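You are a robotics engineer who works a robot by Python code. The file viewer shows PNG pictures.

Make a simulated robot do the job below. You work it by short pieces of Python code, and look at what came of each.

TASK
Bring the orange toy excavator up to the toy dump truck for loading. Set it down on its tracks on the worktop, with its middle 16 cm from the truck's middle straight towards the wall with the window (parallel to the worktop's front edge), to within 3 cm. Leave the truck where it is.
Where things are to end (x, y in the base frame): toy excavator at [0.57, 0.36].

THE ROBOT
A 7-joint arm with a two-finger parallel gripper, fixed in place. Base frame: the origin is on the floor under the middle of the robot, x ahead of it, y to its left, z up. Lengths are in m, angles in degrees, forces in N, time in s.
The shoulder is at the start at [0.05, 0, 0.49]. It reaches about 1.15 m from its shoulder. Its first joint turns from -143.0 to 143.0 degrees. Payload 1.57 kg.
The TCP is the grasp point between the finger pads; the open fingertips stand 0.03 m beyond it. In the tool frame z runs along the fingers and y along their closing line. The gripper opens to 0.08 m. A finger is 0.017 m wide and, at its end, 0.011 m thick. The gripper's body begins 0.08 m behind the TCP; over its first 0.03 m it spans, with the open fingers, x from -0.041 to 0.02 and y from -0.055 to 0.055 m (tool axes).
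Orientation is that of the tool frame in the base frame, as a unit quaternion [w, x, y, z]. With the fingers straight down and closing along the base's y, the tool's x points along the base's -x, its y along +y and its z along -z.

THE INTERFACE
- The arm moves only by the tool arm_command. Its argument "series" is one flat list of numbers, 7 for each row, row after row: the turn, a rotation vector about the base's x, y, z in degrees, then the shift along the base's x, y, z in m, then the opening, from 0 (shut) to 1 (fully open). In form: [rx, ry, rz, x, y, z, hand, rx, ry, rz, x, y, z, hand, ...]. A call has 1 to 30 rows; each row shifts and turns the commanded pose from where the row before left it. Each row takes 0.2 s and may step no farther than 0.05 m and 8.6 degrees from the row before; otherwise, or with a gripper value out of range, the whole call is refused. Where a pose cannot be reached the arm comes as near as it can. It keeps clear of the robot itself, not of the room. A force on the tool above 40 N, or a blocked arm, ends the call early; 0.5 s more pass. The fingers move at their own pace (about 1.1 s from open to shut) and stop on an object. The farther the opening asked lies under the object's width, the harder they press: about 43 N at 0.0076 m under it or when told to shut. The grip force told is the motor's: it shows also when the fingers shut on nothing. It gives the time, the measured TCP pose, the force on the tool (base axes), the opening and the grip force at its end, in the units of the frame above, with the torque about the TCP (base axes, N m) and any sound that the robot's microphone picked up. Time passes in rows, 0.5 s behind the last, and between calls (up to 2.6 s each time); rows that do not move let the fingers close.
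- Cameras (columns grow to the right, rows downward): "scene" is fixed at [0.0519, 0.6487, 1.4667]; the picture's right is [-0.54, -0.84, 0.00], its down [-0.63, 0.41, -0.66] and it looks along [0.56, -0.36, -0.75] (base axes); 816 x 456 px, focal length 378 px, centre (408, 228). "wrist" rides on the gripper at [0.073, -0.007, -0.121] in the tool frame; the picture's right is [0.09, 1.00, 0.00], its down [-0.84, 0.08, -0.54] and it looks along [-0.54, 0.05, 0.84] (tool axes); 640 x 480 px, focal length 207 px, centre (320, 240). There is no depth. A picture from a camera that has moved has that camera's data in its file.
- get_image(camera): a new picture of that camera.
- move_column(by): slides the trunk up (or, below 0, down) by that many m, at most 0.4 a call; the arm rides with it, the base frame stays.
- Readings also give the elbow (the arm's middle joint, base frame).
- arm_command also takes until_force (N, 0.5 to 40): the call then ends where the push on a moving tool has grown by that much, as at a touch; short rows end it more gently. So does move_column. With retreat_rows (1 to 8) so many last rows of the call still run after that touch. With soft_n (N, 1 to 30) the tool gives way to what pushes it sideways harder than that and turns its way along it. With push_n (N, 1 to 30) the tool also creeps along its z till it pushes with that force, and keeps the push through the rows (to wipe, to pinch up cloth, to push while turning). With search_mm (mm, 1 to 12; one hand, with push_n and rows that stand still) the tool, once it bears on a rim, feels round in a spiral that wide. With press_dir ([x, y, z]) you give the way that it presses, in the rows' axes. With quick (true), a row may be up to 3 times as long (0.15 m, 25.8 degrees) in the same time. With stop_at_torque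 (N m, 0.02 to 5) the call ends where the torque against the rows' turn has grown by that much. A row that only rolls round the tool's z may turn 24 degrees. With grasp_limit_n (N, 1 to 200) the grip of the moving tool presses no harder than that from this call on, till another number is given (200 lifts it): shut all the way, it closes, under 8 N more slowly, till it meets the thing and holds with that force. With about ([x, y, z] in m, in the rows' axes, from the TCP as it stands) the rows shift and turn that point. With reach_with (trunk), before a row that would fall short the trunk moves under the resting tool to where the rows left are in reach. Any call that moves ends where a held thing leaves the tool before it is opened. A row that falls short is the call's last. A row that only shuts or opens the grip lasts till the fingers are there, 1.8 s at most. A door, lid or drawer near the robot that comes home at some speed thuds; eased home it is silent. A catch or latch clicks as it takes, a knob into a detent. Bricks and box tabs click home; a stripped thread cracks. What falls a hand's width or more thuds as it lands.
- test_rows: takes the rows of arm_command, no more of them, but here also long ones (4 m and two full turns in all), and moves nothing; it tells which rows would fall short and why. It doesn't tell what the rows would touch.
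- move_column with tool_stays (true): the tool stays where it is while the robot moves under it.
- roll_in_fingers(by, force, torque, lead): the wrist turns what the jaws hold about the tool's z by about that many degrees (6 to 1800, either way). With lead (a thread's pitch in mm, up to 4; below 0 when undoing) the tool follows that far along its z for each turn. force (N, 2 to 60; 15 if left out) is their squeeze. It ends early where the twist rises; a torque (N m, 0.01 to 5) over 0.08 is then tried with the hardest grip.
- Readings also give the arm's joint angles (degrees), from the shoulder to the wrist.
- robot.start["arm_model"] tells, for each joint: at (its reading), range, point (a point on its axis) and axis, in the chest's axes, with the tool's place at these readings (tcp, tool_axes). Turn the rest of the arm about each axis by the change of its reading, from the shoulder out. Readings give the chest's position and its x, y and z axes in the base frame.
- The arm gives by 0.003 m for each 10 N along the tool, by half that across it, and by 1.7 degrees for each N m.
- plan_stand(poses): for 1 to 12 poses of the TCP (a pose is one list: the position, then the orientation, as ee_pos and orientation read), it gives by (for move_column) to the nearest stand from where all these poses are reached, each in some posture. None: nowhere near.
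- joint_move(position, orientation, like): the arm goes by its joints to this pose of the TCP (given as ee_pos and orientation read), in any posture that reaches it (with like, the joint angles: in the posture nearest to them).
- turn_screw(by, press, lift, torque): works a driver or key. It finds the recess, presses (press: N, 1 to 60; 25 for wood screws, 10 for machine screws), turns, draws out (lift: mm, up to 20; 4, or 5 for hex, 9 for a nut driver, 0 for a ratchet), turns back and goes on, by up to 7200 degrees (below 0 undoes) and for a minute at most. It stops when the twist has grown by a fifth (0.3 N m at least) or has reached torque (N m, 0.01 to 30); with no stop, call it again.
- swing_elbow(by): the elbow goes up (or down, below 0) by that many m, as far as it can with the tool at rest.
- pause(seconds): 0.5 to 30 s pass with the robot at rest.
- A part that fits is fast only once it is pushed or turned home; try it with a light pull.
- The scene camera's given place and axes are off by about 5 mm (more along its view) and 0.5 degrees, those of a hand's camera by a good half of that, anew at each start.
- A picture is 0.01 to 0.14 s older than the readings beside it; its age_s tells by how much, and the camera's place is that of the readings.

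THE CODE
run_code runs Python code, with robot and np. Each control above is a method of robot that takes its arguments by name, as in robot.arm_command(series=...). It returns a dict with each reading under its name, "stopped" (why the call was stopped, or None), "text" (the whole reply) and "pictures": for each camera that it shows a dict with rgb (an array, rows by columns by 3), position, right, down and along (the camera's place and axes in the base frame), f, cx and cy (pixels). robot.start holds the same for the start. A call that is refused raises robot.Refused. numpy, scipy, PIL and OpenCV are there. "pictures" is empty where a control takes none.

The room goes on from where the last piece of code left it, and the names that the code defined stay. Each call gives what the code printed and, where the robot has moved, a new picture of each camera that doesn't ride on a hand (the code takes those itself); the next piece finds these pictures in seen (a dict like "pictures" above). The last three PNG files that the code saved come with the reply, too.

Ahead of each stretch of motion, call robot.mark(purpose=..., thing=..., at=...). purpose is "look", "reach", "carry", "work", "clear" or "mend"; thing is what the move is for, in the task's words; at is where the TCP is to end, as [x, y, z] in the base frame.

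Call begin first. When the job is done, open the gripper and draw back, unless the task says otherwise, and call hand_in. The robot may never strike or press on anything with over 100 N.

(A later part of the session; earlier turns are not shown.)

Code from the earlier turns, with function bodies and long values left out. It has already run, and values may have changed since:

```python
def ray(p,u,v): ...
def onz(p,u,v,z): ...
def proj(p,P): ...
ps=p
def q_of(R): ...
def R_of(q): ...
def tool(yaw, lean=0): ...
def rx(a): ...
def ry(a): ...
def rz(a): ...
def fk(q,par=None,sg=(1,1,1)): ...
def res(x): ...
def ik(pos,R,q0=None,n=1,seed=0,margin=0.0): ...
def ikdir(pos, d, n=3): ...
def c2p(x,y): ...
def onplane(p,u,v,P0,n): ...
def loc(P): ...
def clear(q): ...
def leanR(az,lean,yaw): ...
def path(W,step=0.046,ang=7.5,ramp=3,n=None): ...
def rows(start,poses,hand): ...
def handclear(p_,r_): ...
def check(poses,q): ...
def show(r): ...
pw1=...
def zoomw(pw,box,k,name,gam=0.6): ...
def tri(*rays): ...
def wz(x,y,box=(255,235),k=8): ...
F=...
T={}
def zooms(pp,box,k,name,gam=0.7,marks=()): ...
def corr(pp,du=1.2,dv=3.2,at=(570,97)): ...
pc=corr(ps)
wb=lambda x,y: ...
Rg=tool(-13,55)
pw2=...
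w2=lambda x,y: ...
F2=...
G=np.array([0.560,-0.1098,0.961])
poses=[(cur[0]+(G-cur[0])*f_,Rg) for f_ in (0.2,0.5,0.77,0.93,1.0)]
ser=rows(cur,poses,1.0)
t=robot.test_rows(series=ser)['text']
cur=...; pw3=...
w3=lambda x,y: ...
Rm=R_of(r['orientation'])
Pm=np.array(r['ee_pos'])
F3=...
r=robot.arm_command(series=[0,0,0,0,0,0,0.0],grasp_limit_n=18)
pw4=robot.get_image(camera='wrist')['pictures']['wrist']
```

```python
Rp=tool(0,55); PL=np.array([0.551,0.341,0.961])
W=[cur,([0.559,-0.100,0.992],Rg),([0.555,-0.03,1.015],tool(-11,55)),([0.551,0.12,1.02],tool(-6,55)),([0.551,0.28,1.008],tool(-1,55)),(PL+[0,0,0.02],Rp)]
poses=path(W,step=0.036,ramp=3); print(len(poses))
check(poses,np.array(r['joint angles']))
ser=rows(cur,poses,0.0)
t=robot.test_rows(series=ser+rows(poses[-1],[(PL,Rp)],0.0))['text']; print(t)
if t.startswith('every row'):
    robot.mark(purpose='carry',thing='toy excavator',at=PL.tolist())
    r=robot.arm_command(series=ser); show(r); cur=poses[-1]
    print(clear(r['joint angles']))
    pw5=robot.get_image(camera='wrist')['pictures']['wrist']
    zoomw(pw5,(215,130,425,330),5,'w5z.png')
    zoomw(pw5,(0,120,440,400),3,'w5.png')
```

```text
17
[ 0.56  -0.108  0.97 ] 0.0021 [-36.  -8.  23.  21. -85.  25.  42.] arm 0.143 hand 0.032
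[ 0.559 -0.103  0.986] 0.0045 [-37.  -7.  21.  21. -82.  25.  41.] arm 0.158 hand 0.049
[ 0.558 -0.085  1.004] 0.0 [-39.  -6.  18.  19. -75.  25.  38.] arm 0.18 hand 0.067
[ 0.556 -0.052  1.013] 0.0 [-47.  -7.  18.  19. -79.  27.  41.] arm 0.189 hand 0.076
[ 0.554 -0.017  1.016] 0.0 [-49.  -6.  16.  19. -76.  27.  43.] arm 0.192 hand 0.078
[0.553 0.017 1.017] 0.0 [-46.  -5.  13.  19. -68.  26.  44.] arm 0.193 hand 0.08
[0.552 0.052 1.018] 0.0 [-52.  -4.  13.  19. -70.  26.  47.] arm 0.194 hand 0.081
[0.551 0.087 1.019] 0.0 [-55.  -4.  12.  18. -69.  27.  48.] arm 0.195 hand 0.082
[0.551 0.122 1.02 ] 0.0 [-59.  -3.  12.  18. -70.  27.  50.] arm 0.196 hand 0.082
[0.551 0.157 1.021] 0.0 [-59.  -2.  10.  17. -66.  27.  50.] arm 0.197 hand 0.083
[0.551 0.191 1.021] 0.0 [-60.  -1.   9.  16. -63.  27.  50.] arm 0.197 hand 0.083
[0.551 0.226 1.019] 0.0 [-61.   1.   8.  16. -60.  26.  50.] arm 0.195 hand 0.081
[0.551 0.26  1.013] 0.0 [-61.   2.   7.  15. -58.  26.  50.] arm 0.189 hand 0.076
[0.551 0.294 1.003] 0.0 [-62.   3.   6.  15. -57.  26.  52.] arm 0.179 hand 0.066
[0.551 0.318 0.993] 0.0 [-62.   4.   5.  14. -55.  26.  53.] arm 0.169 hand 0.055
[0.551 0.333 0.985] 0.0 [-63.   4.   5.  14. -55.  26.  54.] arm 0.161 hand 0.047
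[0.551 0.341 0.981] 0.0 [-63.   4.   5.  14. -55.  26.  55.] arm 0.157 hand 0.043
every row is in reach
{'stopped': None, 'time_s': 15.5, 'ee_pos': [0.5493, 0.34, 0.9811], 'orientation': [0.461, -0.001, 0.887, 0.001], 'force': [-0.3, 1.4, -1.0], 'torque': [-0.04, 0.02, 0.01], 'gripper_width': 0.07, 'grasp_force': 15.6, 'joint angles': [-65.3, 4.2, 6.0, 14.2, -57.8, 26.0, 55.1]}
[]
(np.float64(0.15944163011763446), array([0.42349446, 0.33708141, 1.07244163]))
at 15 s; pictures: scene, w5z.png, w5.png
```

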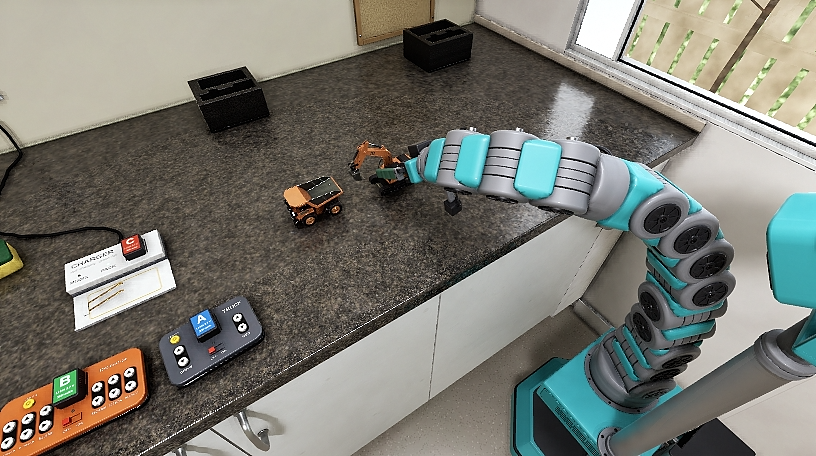

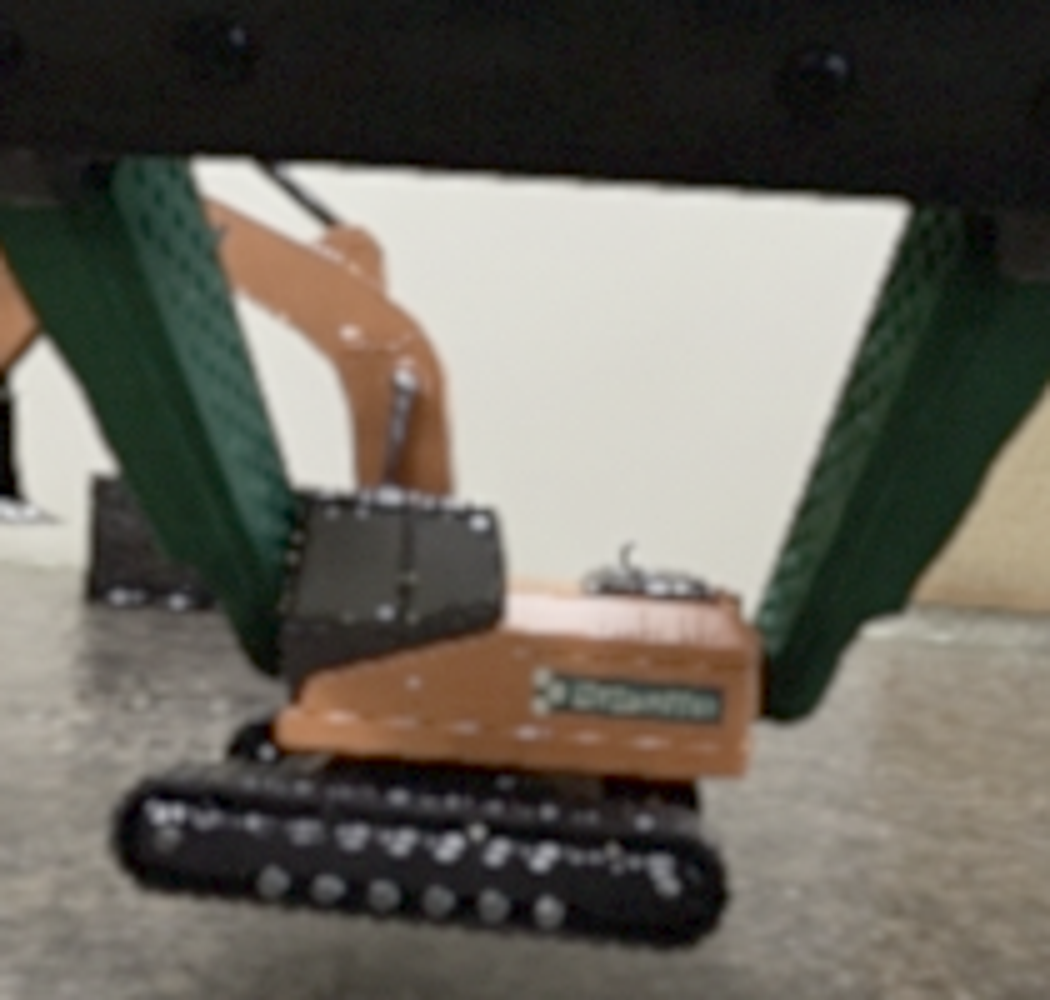

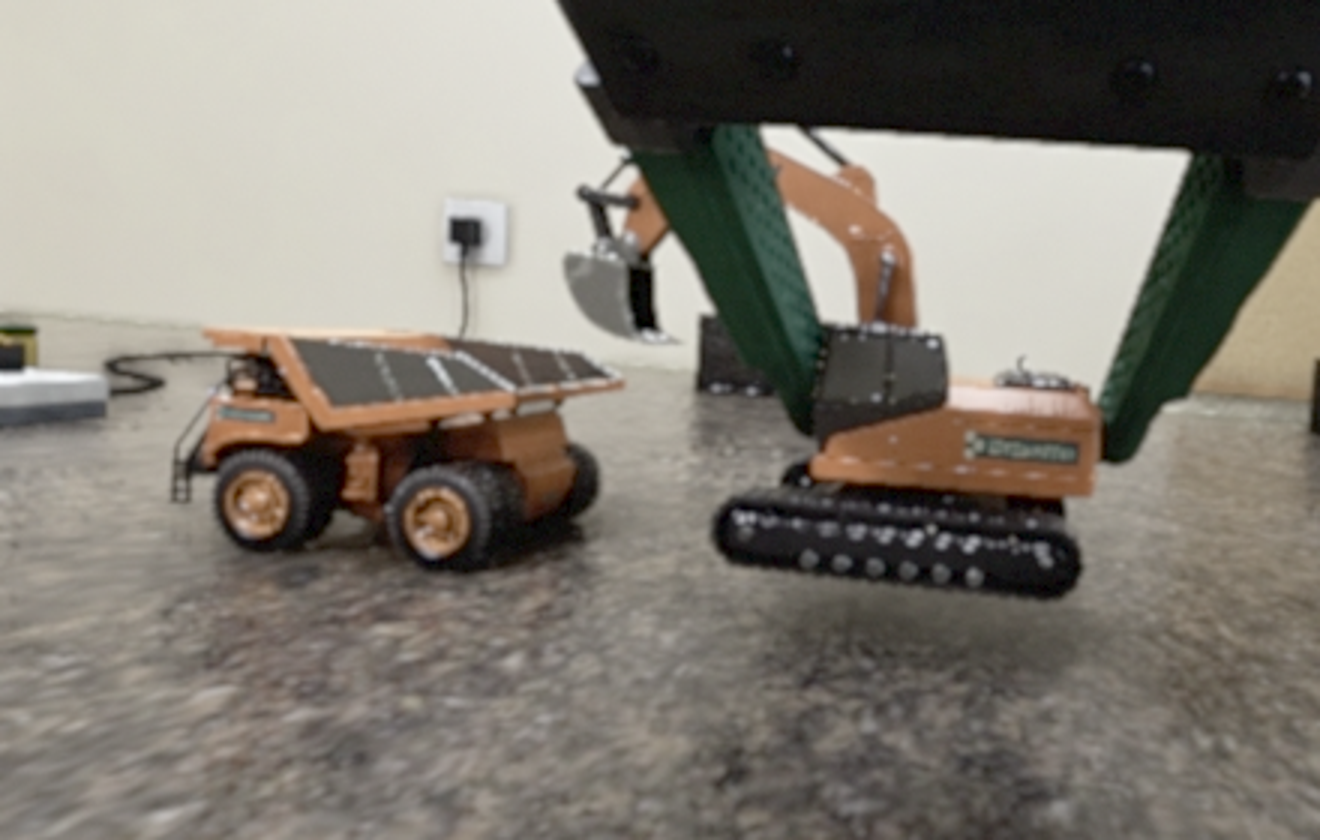

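```python
w5=lambda x,y: wz(x,y,(0,120),3)
tp=lambda x,y:(270+x/11,160+y/11)
Rm=R_of(r['orientation']); Pm=np.array(r['ee_pos'])
ps5=seen['scene']
for cam,nm in ((ps,'raw'),(pc,'corr')):
    print(nm)
    for n,a1,a2 in (('hub F',(445,665),(255,503)),('hub R',(722,543),(436,521)),('bed rear near',(803,350),(512,400)),('bed rear far',(668,183),(626,382)),('bed low corner',(520,525),(322,428)),('canopy near f',(262,515),(205,332)),('ladder',(290,715),(172,500))):
        X,e=tri(ray(cam,*tp(*a1)),ray(pw5,*w5(*a2))); print('  ',n,X.round(4),e)
for z in (0.908,0.912):
    print(z,onz(pw5,*w5(256,550),z).round(3),onz(pw5,*w5(440,568),z).round(3))
mk=[Pm+Rm.apply([x,y,0.03]) for y in(.035,.046) for x in(-.007,.007)]+[pw5['position']]
zooms(ps5,(270,125,480,240),7,'s5z.png',marks=mk)
print('bucket front',onplane(pw5,*w5(565,258),np.array([0.566,0,0]),np.array([1,0,0])))
```

```text
raw
   hub F [0.573  0.5375 0.9272] [0.0008, 0.0008]
   hub R [0.5732 0.4835 0.9273] [0.0004, 0.0004]
   bed rear near [0.5728 0.4622 0.9635] [0.0002, 0.0002]
   bed rear far [0.6264 0.4629 0.9642] [0.0002, 0.0002]
   bed low corner [0.5736 0.5183 0.9506] [0.0003, 0.0003]
   canopy near f [0.5765 0.5589 0.974 ] [0.0011, 0.0011]
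   ladder [0.5761 0.5653 0.9259] [0.0005, 0.0005]
corr
   hub F [0.5706 0.5369 0.9261] [0.003, 0.003]
   hub R [0.5702 0.4828 0.9263] [0.0026, 0.0026]
   bed rear near [0.5694 0.4614 0.9625] [0.0018, 0.0018]
   bed rear far [0.6221 0.4619 0.9633] [0.0021, 0.0021]
   bed low corner [0.571  0.5175 0.9495] [0.0024, 0.0024]
   canopy near f [0.5742 0.558  0.9728] [0.003, 0.003]
   ladder [0.5739 0.5647 0.9248] [0.0015, 0.0015]
0.908 [0.587 0.553 0.908] [0.587 0.494 0.908]
0.912 [0.578 0.543 0.912] [0.579 0.486 0.912]
bucket front [0.566      0.44453606 1.00248369]
at 15 s; pictures: s5z.png
```

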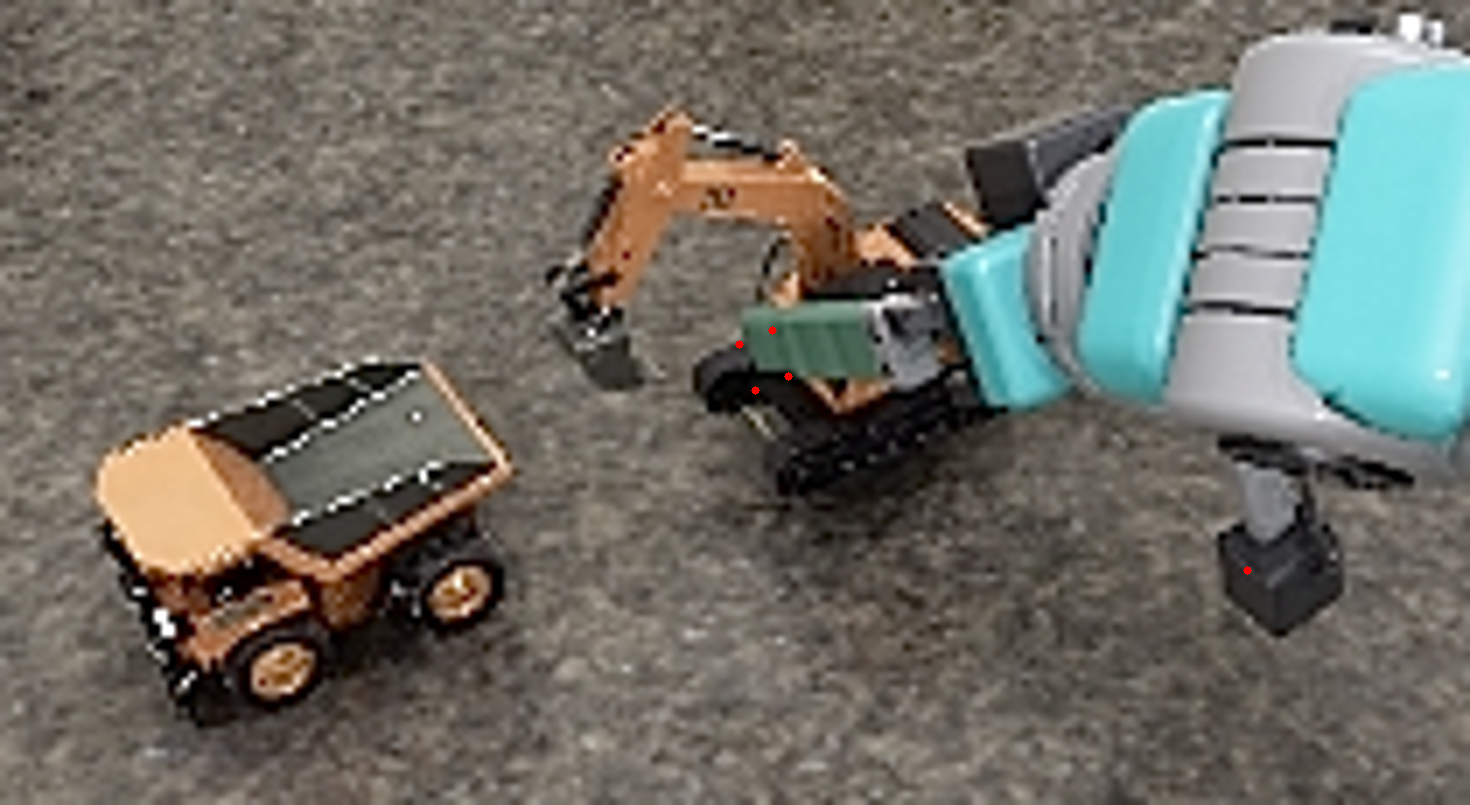

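```python
PL=np.array([0.561,0.337,0.9595])
pts=[[0.5565,0.3388,0.976],[0.560,0.3374,0.970],[0.561,0.337,0.965],[0.561,0.337,0.962],[0.561,0.337,0.960],[0.561,0.337,0.9585],[0.561,0.337,0.957]]
poses=[(np.array(x),Rp) for x in pts]
ser=rows(cur,poses,0.0)
t=robot.test_rows(series=ser)['text']; print(t)
if t.startswith('every row'):
    robot.mark(purpose='carry',thing='toy excavator',at=PL.tolist())
    r=robot.arm_command(series=ser,until_force=3.5); show(r); print(r['text'])
    pw6=robot.get_image(camera='wrist')['pictures']['wrist']
    zoomw(pw6,(0,120,440,400),3,'w6.png')
```

```text
every row is in reach
{'stopped': "stopped in row 7: the force on the tool changed by as much as was asked; the commanded pose now lies on the row's line, as far along as the tool got", 'time_s': 17.7, 'ee_pos': [0.5607, 0.3368, 0.9608], 'orientation': [0.462, -0.001, 0.887, 0.001], 'force': [-0.8, 0.7, -0.2], 'torque': [0.0, 0.0, 0.0], 'gripper_width': 0.07, 'grasp_force': 15.5, 'joint angles': [-66.0, 3.8, 7.6, 15.5, -61.8, 25.0, 58.4]}
[]
time_s: 17.7
ee_pos: [0.5607, 0.3368, 0.9608]
orientation: [0.462, -0.001, 0.887, 0.001]
force: [-0.8, 0.7, -0.2]
torque: [0.0, 0.0, 0.0]
gripper_width: 0.07
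grasp_force: 15.5
joint angles: [-66.0, 3.8, 7.6, 15.5, -61.8, 25.0, 58.4]
elbow: [0.1969, 0.1506, 1.0723]
joints allow a turn about the tool's z of: [120.0, -230.0]
trunk travel left (down, up): [-0.21, 0.0]
chest position: [0.0002, 0.0017, 0.5751]
chest axes: [[1.0, 0.0, -0.0007], [0.0, 1.0, -0.0024], [0.0007, 0.0024, 1.0]]
stopped in row 7: the force on the tool changed by as much as was asked; the commanded pose now lies on the row's line, as far along as the tool got
at 18 s; pictures: scene, w6.png
```

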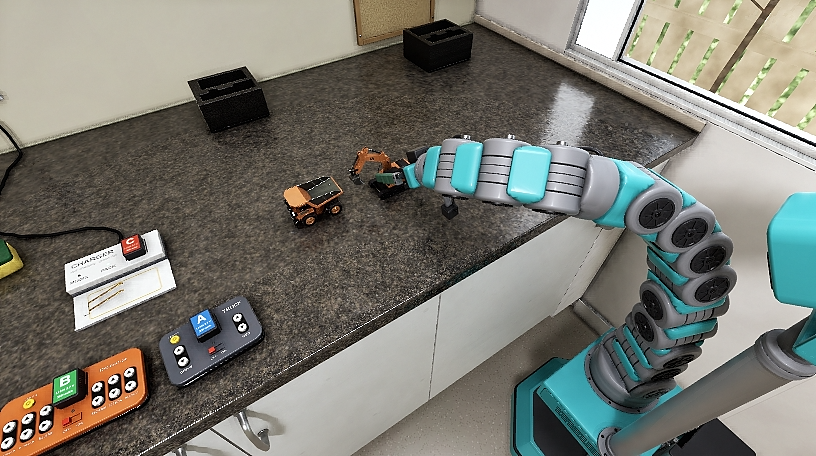

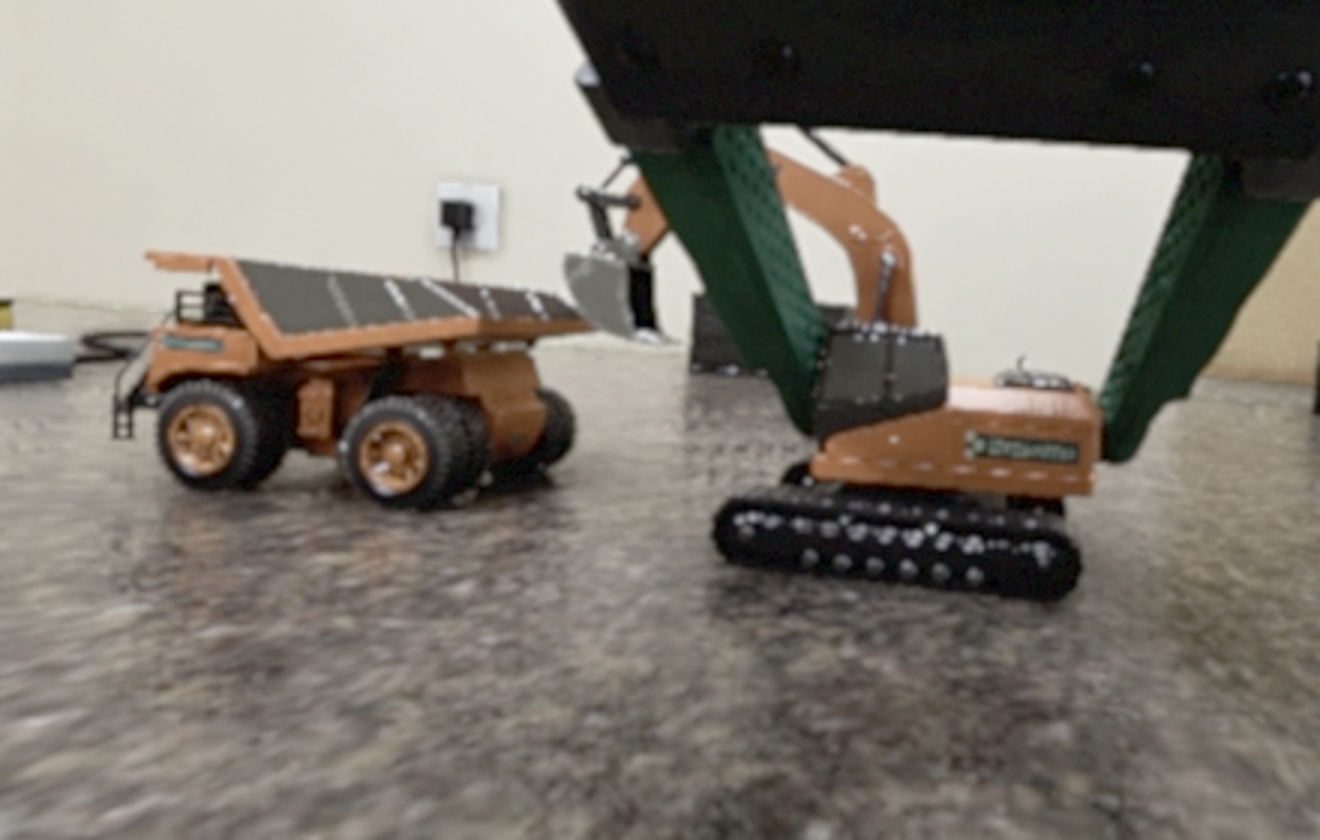

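```python
cur=(np.array(r['ee_pos']),Rp); dp=Rp.apply([0,0,1])
end=cur[0]-0.13*dp+np.array([0,0,0.01])
poses=[(cur[0]-d_*dp+np.array([0,0,z_]),Rp) for d_,z_ in ((0.008,0),(0.025,0),(0.05,0),(0.08,0.003),(0.108,0.007),(0.124,0.009),(0.13,0.01))]
ser=[0,0,0,0,0,-0.0008,0.0, 0,0,0,0,0,0,1.0]
ser2=rows(cur,poses,1.0)
t=robot.test_rows(series=ser+ser2)['text']; print(t)
if t.startswith('every row'):
    robot.mark(purpose='clear',thing='toy excavator',at=end.round(3).tolist())
    r=robot.arm_command(series=ser); show(r)
    if r['gripper_width']>0.078:
        r=robot.arm_command(series=ser2); show(r)
    pw7=robot.get_image(camera='wrist')['pictures']['wrist']
    zoomw(pw7,(110,190,410,380),5,'w7.png')
    ps7=robot.get_image(camera='scene')['pictures']['scene']
    zooms(ps7,(270,125,480,240),7,'s7z.png')
```

```text
every row is in reach
{'stopped': None, 'time_s': 18.5, 'ee_pos': [0.5612, 0.3359, 0.9595], 'orientation': [0.462, -0.001, 0.887, 0.0], 'force': [0.3, -0.3, 0.6], 'torque': [0.01, 0.02, 0.0], 'gripper_width': 0.08, 'grasp_force': 0.1, 'joint angles': [-65.9, 3.8, 7.6, 15.6, -61.8, 25.0, 58.5]}
[]
{'stopped': None, 'time_s': 20.4, 'ee_pos': [0.4539, 0.3375, 1.0448], 'orientation': [0.462, -0.002, 0.887, 0.001], 'force': [0.7, 0.5, -0.1], 'torque': [0.01, 0.0, -0.02], 'gripper_width': 0.08, 'grasp_force': 0.0, 'joint angles': [-71.9, 2.8, 2.3, 12.8, -54.9, 30.6, 53.6]}
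[]
at 20 s; pictures: scene, w7.png, s7z.png
```

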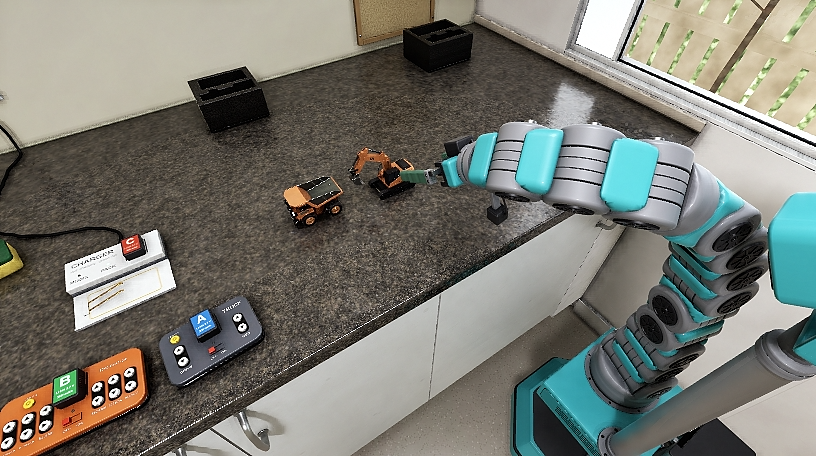

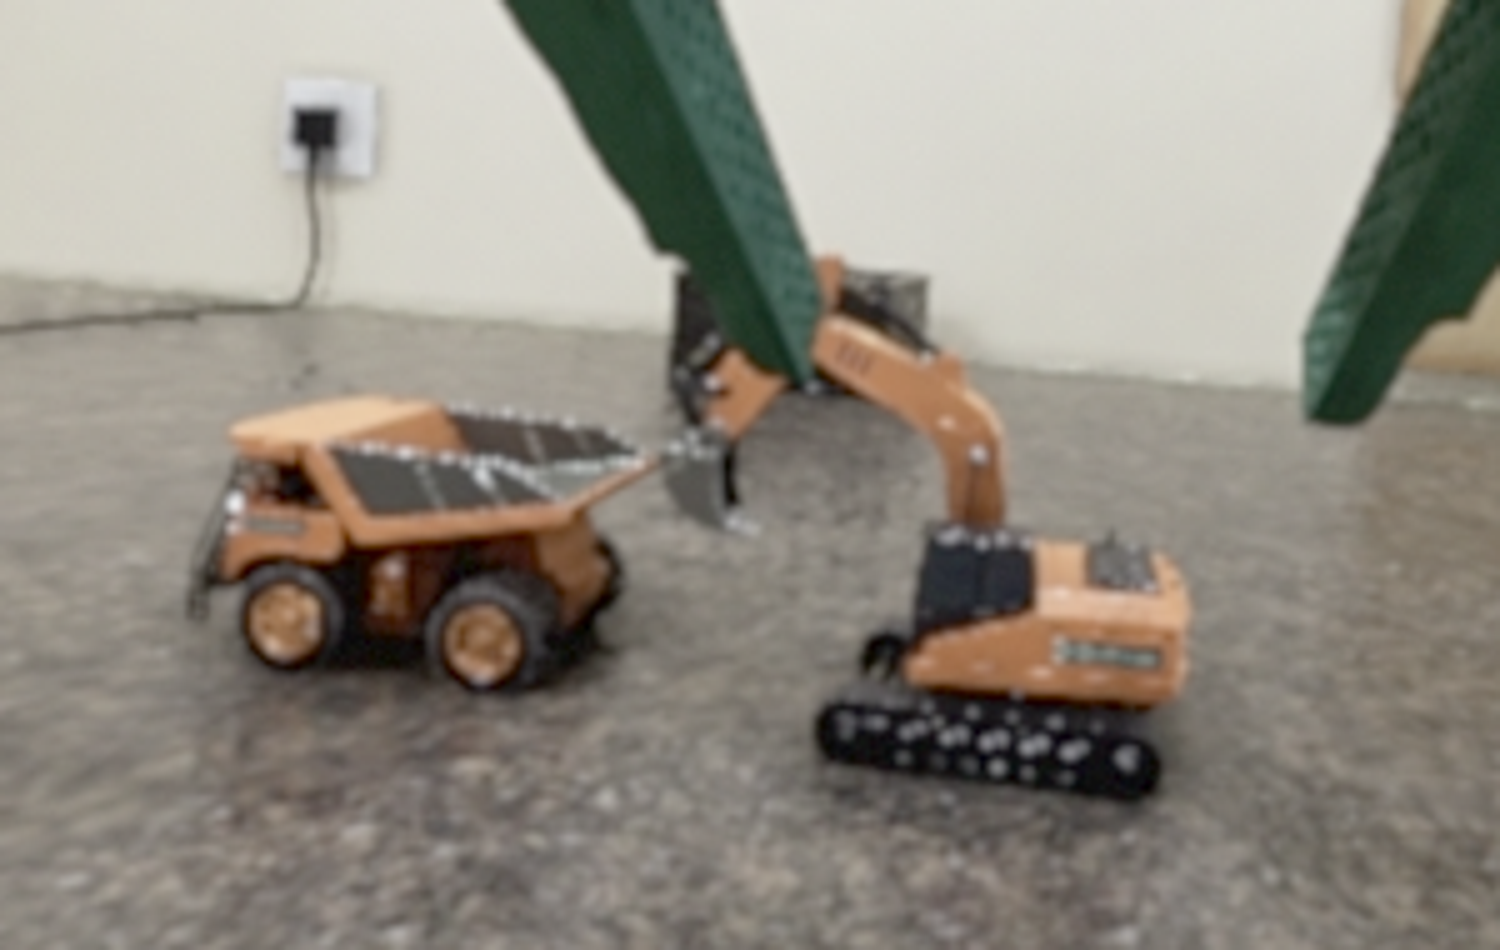

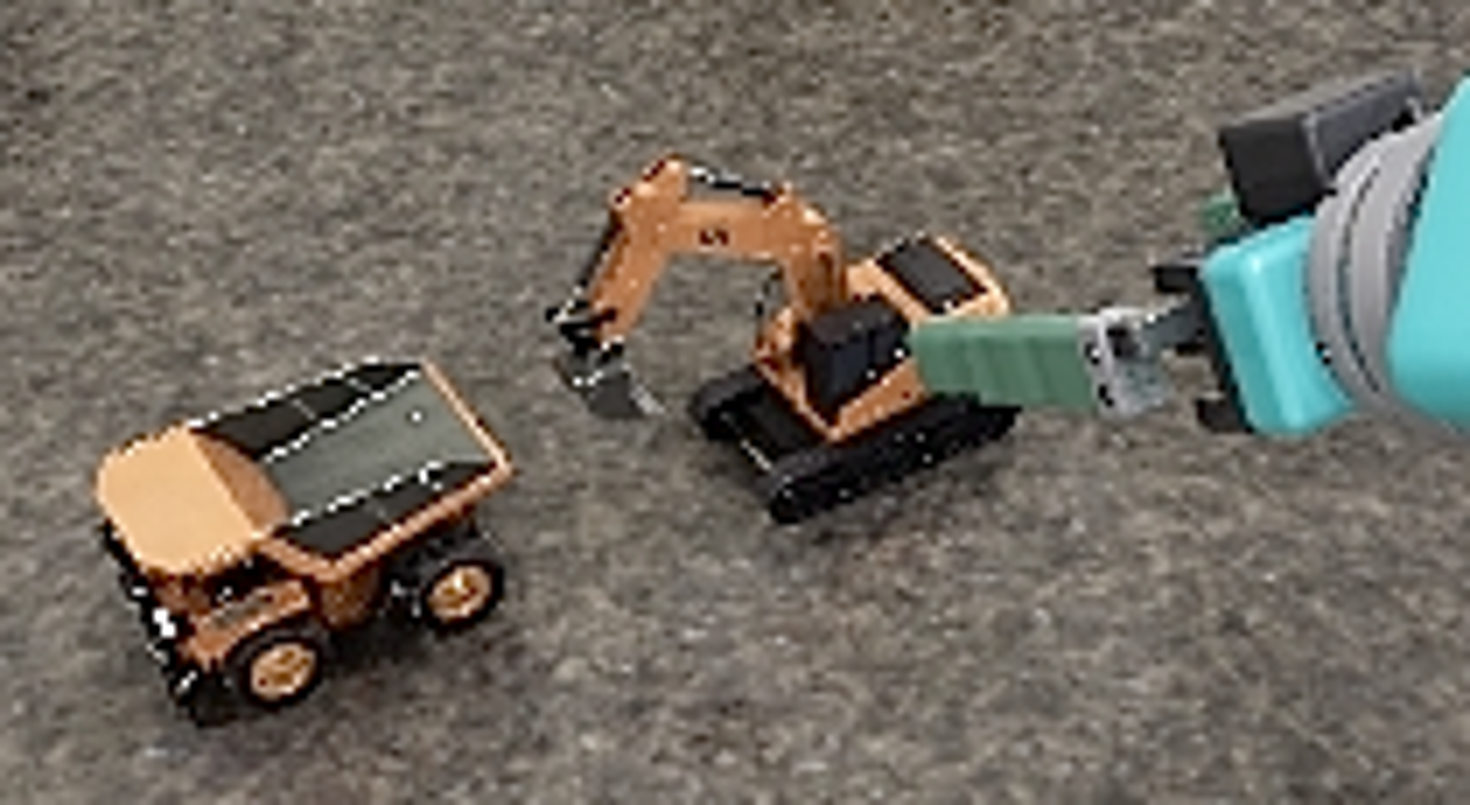

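```python
w7=lambda x,y: wz(x,y,(110,190),5); s7=lambda x,y:(270+x/7,125+y/7)
M={}
for n,a1,a2 in (('t hubF',(280,672),(284,622)),('t hubR',(458,592),(481,644)),('t rear near',(512,468),(570,518)),('t rear far',(425,365),(662,458)),('t ladder',(185,705),(192,612)),('e track f',(772,503),(815,728)),('e track r',(1015,418),(1162,768)),('e house fb',(833,438),(905,682)),('e apex',(672,160),(830,258))):
    X,e=tri(ray(ps7,*s7(*a1)),ray(pw7,*w7(*a2))); M[n]=X; print(n,X.round(3),e)
far=onz(ps7,*s7(692,405),M['e track f'][2]); print('far track front',far.round(3))
tc=np.array([(M['t rear near'][0]+M['t rear far'][0])/2,(M['t rear near'][1]+M['t ladder'][1])/2])
ec=np.array([(M['e track f'][0]+far[0])/2,(M['e track f'][1]+M['e track r'][1])/2])
print('truck',tc.round(3),'excavator tracks',ec.round(3),'diff',(ec-tc).round(3))
```

```text
t hubF [0.572 0.539 0.928] [0.001, 0.001]
t hubR [0.572 0.484 0.928] [0.0002, 0.0002]
t rear near [0.572 0.462 0.964] [0.0003, 0.0003]
t rear far [0.625 0.463 0.965] [0.0017, 0.0017]
t ladder [0.574 0.566 0.928] [0.0004, 0.0004]
e track f [0.557 0.39  0.924] [0.001, 0.001]
e track r [0.551 0.307 0.924] [0.0011, 0.0011]
e house fb [0.558 0.369 0.938] [0.0017, 0.0017]
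e apex [0.581 0.401 1.037] [0.001, 0.001]
far track front [0.609 0.388 0.924]
truck [0.599 0.514] excavator tracks [0.583 0.349] diff [-0.015 -0.165]
at 20 s; pictures: none, as the robot has not moved
```

Request:
hand_in()

```text
Handed in.
```

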